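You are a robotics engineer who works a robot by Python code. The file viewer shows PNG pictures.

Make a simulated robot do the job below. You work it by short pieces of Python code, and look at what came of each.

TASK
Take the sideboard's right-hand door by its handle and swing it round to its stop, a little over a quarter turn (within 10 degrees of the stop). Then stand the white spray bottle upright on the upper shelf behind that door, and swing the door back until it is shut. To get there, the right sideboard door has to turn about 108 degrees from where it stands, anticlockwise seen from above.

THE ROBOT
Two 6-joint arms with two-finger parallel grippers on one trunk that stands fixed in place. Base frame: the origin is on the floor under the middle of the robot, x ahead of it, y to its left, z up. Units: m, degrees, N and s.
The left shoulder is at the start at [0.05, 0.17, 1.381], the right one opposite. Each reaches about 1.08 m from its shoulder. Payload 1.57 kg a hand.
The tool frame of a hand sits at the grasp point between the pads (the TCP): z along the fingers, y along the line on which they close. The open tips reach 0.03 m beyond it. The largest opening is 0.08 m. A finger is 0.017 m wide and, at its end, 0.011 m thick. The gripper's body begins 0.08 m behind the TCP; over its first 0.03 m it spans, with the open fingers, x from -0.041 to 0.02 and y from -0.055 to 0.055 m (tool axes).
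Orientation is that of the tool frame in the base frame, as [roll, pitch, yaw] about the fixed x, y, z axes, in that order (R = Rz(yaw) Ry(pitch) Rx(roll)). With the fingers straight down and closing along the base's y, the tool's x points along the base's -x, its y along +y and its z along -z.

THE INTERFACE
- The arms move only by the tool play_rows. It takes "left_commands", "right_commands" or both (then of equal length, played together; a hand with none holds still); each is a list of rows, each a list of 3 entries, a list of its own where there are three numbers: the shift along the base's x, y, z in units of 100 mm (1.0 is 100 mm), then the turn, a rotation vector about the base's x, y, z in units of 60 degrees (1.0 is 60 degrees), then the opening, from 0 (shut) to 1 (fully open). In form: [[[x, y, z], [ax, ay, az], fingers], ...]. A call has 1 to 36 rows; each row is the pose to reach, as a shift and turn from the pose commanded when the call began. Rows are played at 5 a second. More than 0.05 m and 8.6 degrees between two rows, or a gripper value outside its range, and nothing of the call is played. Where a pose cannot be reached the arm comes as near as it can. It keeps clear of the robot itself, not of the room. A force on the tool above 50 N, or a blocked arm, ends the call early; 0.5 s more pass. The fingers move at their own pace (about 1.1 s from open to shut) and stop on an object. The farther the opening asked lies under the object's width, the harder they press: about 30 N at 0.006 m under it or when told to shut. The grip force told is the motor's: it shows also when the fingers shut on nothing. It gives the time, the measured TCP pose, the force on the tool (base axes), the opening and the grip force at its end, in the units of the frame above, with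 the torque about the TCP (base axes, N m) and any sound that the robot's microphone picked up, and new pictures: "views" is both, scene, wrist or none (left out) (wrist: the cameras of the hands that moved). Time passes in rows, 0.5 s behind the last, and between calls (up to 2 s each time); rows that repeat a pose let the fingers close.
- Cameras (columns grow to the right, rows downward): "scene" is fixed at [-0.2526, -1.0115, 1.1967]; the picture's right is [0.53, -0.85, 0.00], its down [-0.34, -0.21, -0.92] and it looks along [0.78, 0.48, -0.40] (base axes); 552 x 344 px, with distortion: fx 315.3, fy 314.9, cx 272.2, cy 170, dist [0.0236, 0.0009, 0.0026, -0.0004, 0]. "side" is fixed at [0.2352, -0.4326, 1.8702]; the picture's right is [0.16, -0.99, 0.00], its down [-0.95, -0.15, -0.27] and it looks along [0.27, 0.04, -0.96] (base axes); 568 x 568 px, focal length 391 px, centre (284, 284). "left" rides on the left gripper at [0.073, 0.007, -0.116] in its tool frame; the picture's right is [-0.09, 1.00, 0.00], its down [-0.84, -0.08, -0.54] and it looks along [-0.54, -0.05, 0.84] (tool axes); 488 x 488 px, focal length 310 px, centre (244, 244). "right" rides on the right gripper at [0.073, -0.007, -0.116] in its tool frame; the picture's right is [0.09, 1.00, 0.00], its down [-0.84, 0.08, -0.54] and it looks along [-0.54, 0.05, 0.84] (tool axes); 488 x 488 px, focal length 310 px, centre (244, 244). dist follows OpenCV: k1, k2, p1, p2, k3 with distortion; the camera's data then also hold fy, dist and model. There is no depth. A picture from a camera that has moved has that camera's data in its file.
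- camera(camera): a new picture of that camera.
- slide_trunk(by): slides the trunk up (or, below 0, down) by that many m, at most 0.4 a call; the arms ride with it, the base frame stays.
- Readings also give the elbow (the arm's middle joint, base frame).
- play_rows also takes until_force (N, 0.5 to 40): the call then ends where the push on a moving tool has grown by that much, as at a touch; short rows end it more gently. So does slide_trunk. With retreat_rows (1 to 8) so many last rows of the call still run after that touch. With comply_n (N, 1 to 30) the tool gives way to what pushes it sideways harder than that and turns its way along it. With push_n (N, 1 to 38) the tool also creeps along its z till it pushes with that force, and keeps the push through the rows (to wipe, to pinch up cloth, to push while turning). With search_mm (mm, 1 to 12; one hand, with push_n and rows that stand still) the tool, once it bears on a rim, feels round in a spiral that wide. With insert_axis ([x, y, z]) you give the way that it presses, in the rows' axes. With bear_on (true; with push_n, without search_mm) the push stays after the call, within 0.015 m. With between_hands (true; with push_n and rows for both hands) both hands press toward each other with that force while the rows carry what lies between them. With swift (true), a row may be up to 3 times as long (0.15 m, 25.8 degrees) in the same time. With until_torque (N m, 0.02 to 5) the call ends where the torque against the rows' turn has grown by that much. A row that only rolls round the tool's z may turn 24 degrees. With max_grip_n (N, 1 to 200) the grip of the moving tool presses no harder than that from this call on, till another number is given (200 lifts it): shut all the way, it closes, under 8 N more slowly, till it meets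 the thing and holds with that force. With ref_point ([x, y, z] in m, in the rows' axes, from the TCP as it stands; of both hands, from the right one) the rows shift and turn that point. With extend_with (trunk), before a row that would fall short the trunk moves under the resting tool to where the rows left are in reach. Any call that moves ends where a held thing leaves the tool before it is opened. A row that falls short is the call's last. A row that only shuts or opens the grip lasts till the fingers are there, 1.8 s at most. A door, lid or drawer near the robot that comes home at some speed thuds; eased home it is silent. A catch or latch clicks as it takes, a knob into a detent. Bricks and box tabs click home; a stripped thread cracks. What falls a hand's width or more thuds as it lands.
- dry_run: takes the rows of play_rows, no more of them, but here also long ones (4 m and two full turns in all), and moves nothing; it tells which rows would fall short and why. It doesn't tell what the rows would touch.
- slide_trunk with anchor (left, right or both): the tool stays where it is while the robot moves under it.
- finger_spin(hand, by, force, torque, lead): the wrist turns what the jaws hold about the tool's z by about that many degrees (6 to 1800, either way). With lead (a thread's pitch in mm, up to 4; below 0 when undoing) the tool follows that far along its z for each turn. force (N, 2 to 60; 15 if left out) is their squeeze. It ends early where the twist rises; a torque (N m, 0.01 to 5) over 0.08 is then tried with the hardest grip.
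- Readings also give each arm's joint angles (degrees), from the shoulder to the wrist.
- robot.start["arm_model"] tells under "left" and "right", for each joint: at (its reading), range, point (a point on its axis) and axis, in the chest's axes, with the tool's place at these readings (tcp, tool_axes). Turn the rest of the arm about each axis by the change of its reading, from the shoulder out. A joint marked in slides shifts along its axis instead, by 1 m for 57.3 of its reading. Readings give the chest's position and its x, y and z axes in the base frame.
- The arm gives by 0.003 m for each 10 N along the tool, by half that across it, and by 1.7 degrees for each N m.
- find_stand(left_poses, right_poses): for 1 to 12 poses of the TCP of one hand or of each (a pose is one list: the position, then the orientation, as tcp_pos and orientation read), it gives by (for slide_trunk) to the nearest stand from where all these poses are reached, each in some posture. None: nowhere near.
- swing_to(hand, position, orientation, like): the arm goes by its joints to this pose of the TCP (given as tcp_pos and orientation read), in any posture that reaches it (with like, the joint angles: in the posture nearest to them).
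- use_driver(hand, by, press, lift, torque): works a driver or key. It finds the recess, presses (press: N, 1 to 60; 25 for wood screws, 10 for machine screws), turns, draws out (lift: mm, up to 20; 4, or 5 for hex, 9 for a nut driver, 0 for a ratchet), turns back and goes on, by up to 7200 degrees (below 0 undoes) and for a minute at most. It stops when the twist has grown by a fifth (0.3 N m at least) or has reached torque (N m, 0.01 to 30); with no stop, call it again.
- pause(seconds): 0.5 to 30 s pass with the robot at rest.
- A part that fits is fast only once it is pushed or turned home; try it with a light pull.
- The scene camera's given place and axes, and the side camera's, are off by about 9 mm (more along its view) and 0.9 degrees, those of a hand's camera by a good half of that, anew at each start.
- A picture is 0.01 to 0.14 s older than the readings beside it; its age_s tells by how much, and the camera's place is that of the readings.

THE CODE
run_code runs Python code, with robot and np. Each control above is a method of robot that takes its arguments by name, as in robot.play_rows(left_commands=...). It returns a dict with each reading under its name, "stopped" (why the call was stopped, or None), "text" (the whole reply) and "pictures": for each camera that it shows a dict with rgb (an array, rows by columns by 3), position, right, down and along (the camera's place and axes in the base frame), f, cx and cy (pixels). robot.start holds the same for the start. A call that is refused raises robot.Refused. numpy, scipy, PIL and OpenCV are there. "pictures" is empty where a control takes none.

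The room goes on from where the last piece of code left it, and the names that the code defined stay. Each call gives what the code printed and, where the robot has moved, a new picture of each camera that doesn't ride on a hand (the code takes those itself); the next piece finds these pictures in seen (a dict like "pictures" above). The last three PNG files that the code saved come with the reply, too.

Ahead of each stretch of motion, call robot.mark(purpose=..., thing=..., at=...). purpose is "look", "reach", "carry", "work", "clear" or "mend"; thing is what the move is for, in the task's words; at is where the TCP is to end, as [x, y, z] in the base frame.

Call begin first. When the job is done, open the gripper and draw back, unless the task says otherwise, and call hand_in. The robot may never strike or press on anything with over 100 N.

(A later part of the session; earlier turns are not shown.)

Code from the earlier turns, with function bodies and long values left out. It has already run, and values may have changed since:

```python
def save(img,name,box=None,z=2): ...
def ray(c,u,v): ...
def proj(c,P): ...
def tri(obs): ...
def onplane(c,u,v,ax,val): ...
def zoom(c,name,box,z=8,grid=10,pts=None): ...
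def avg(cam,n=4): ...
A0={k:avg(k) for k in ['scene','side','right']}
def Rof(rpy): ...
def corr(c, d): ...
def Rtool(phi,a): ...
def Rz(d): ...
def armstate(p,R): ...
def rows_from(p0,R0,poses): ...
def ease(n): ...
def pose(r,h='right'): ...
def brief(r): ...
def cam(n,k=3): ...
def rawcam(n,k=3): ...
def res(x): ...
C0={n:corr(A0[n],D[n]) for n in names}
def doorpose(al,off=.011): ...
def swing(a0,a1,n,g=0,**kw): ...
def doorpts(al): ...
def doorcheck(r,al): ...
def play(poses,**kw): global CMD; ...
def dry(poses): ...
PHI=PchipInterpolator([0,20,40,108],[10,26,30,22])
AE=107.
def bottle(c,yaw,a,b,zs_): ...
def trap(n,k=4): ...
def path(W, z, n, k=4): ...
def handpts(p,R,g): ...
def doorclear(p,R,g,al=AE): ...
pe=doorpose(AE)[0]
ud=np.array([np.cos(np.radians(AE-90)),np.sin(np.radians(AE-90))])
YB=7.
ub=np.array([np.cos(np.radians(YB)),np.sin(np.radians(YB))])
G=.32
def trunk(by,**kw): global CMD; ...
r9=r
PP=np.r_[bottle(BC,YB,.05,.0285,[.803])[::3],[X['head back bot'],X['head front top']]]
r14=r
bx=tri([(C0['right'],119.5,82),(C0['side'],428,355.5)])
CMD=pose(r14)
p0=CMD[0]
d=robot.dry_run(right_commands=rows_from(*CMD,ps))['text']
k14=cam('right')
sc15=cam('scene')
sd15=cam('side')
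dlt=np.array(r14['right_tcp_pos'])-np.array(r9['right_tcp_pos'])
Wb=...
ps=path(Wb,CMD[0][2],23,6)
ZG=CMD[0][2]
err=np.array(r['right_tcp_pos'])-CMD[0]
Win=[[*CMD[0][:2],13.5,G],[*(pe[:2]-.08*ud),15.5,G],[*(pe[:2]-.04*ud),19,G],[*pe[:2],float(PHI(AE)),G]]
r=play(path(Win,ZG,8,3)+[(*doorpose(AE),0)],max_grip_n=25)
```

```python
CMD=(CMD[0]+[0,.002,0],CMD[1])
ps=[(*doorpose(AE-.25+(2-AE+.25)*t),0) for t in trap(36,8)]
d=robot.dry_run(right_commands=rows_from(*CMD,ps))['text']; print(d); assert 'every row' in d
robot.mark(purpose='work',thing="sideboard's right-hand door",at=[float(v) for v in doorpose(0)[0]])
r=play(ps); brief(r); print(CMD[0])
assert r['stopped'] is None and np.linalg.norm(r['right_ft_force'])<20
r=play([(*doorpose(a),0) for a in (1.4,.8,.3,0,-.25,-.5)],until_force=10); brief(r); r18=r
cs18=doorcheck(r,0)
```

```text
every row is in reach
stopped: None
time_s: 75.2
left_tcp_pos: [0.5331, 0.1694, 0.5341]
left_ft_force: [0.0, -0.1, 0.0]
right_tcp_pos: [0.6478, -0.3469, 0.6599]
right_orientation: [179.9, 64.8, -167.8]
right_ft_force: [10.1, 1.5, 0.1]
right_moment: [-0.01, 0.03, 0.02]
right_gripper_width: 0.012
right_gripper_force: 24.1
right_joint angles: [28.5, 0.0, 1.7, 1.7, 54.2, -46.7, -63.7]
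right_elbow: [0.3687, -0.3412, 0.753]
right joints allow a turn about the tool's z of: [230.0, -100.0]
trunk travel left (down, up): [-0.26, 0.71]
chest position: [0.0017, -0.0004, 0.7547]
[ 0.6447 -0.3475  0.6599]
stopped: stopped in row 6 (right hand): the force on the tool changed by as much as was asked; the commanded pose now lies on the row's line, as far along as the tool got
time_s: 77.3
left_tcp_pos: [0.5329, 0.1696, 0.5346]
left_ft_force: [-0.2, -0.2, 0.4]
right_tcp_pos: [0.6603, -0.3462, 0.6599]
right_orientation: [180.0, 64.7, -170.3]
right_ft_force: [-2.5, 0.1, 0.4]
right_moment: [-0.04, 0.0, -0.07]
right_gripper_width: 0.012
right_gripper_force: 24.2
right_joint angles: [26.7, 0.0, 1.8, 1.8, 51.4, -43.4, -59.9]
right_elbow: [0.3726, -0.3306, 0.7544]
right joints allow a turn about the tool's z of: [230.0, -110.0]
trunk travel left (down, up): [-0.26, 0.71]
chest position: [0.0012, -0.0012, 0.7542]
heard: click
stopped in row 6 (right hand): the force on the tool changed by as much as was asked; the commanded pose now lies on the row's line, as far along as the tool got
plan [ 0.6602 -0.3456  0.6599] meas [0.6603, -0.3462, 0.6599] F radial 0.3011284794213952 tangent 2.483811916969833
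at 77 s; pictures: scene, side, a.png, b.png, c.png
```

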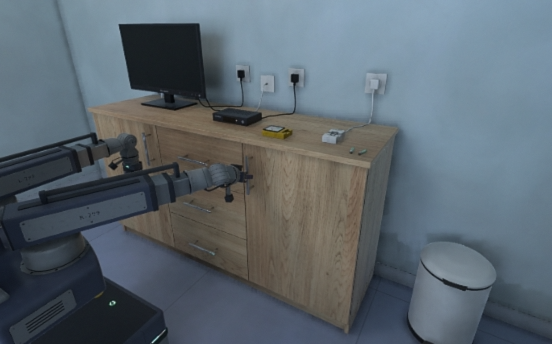

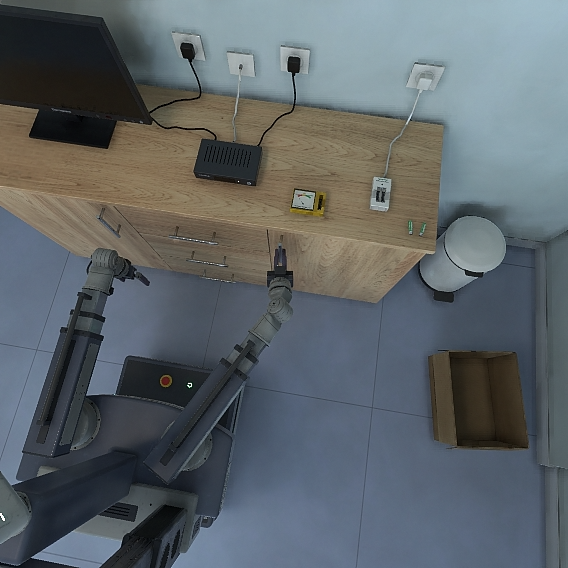

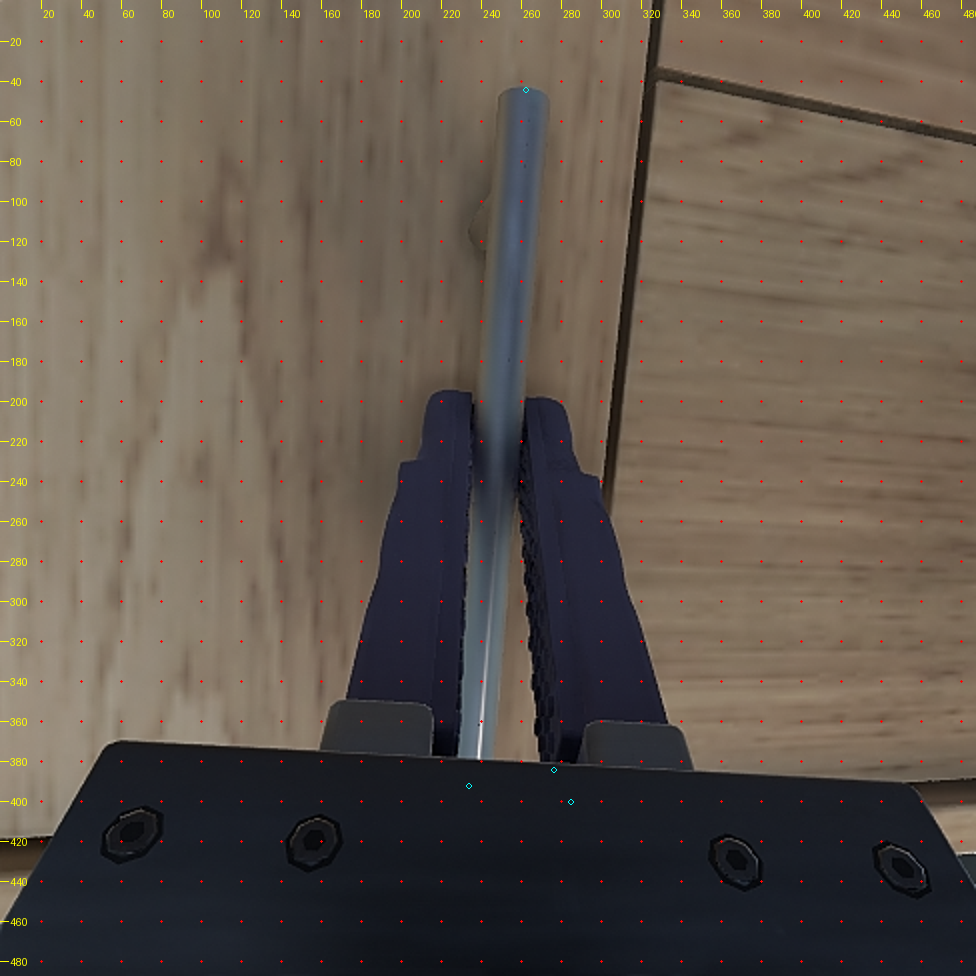

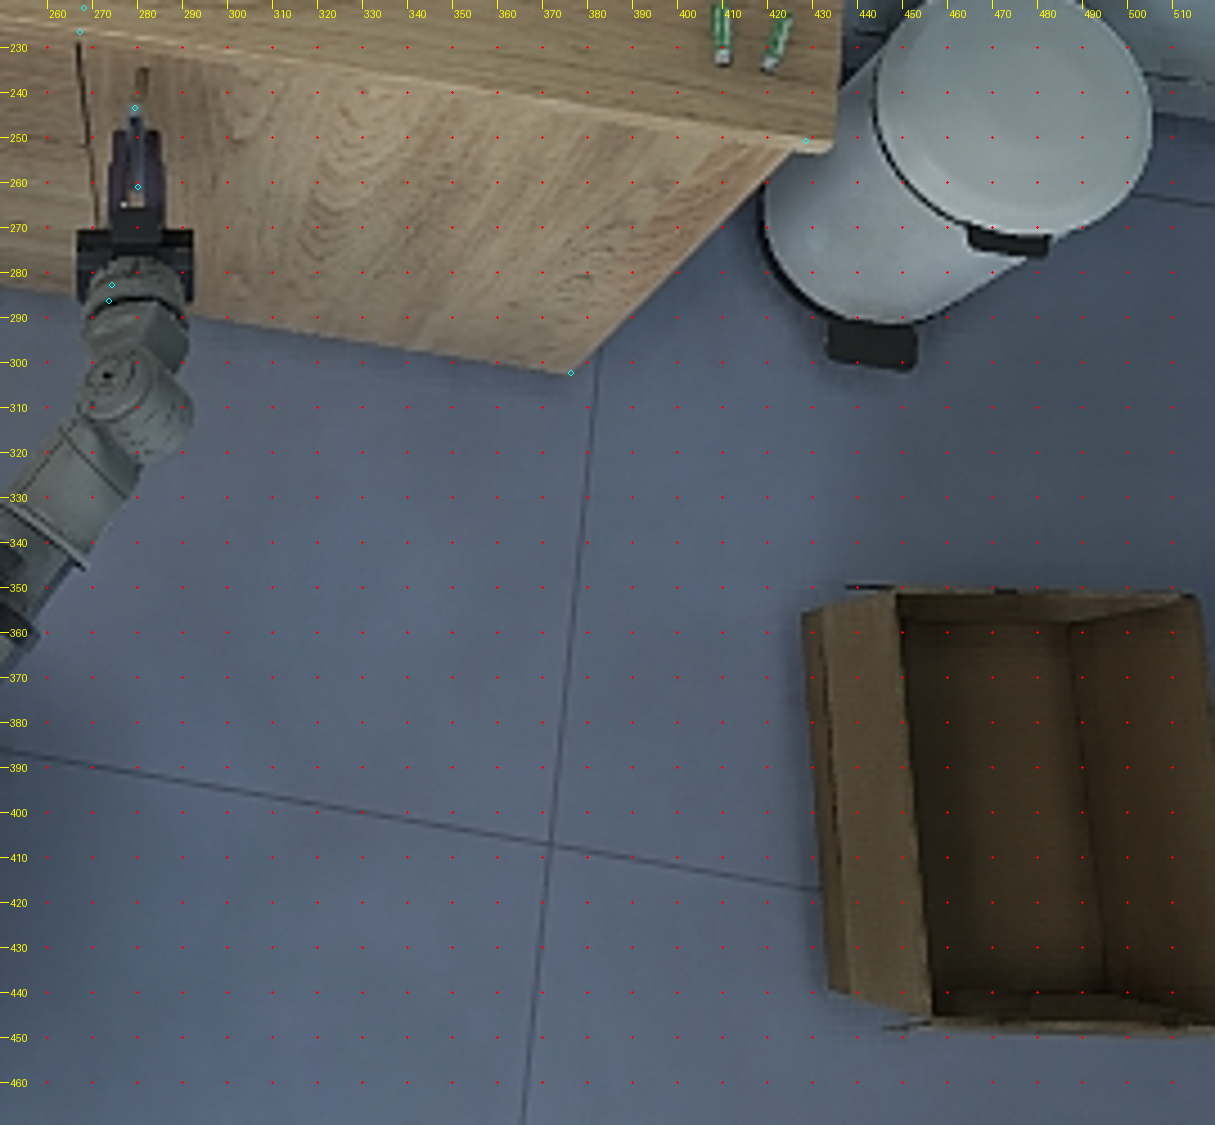

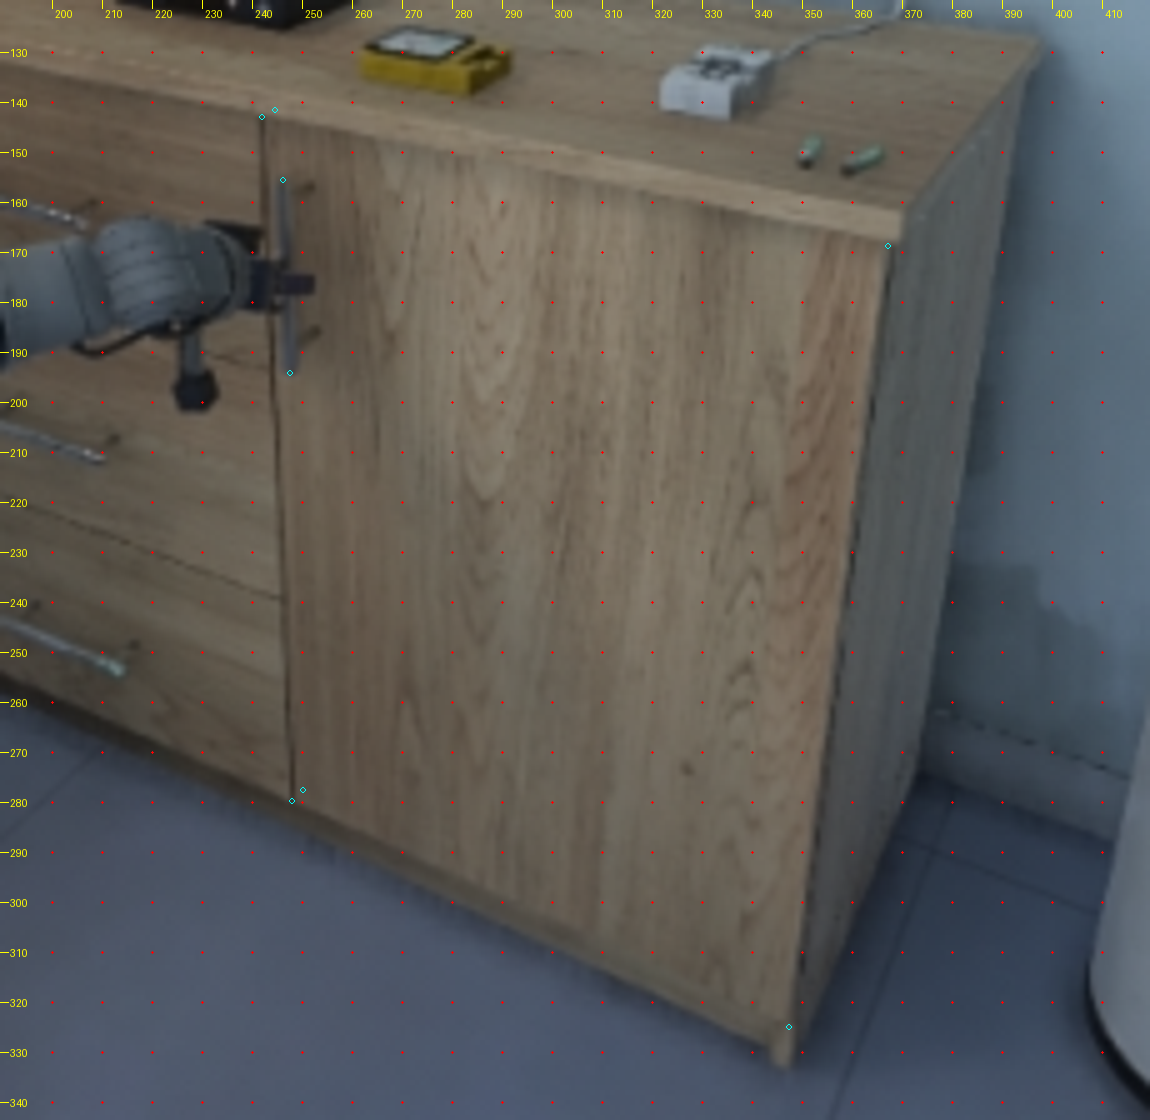

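```python
p0=CMD[0]
ps=[(*CMD,.45)]+path([[*p0[:2],9.7,.45],[p0[0]-.04,p0[1]-.009,10,.65],[.55,-.405,14,1]],p0[2],8,3)
d=robot.dry_run(right_commands=rows_from(*CMD,ps))['text']; print(d); assert 'every row' in d
robot.mark(purpose='clear',thing="handle of the sideboard's right-hand door",at=[.55,-.405,float(p0[2])])
r=play(ps); brief(r)
scE=cam('scene'); sdE=cam('side'); kE=cam('right')
save(np.hstack([A0['side']['rgb'][100:320,150:450],sdE['rgb'][100:320,150:450]]),'a.png',z=3)
save(kE['rgb'],'b.png',z=1.5)
```

```text
every row is in reach
stopped: None
time_s: 80.1
left_tcp_pos: [0.5326, 0.1694, 0.5346]
left_ft_force: [-0.4, 0.8, 1.2]
right_tcp_pos: [0.5506, -0.4055, 0.6617]
right_orientation: [179.6, 64.9, -166.4]
right_ft_force: [0.2, 0.3, -0.2]
right_moment: [0.03, -0.01, 0.03]
right_gripper_width: 0.0788
right_gripper_force: 0.1
right_joint angles: [42.8, 0.0, 0.5, 0.5, 60.7, -60.3, -74.3]
right_elbow: [0.2835, -0.3878, 0.757]
right joints allow a turn about the tool's z of: [240.0, -90.0]
trunk travel left (down, up): [-0.26, 0.71]
chest position: [0.0011, -0.0012, 0.7542]
at 80 s; pictures: scene, side, a.png, b.png
```

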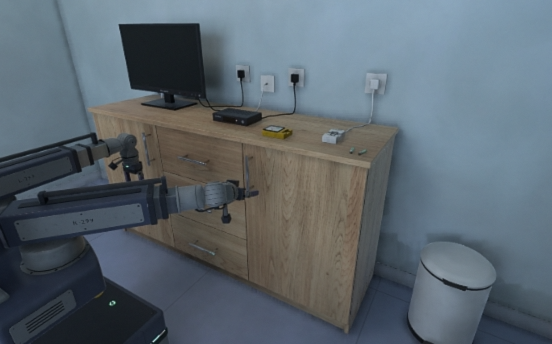

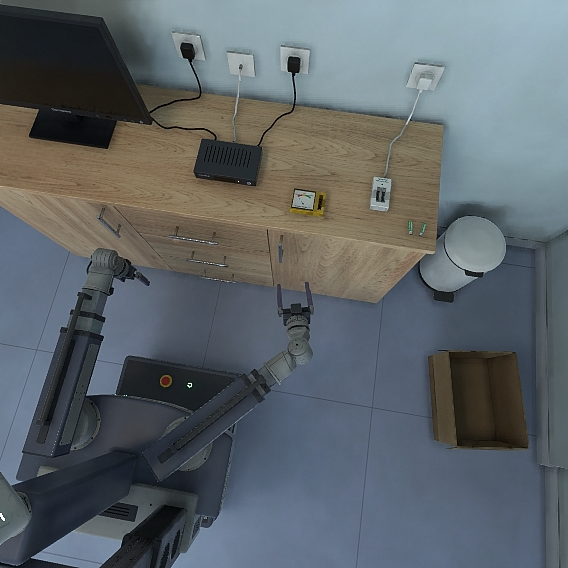

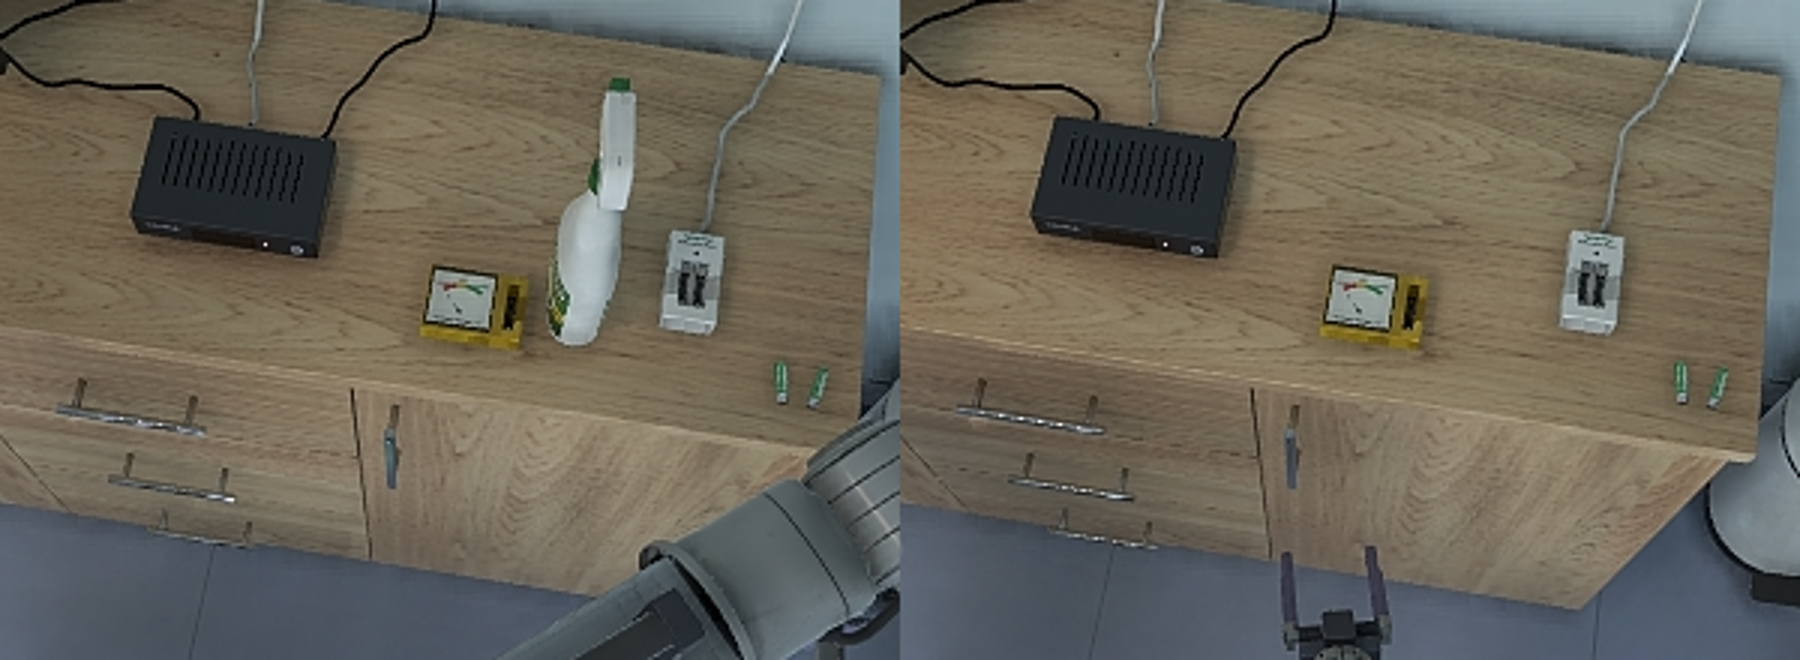

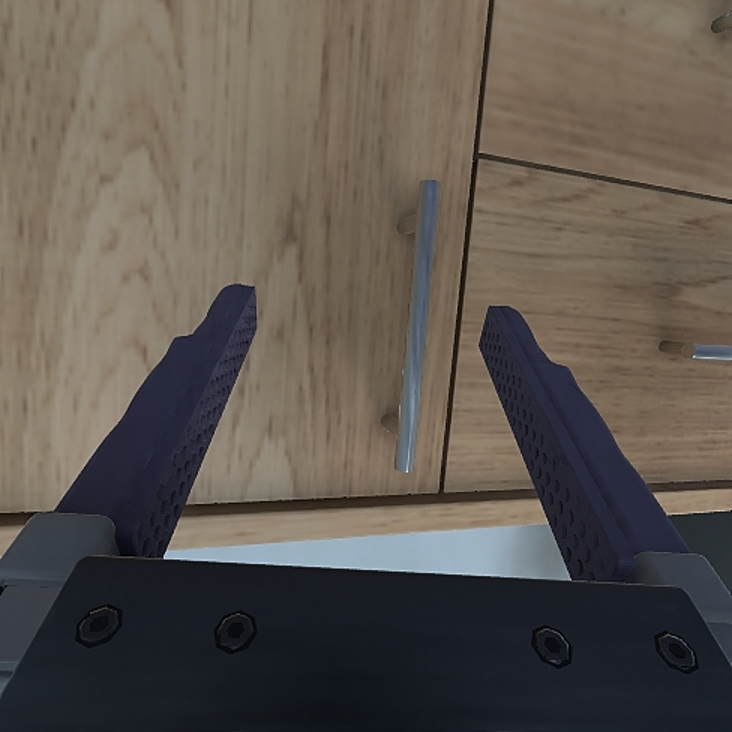

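Request:
hand_in()

```text
Handed in.
```

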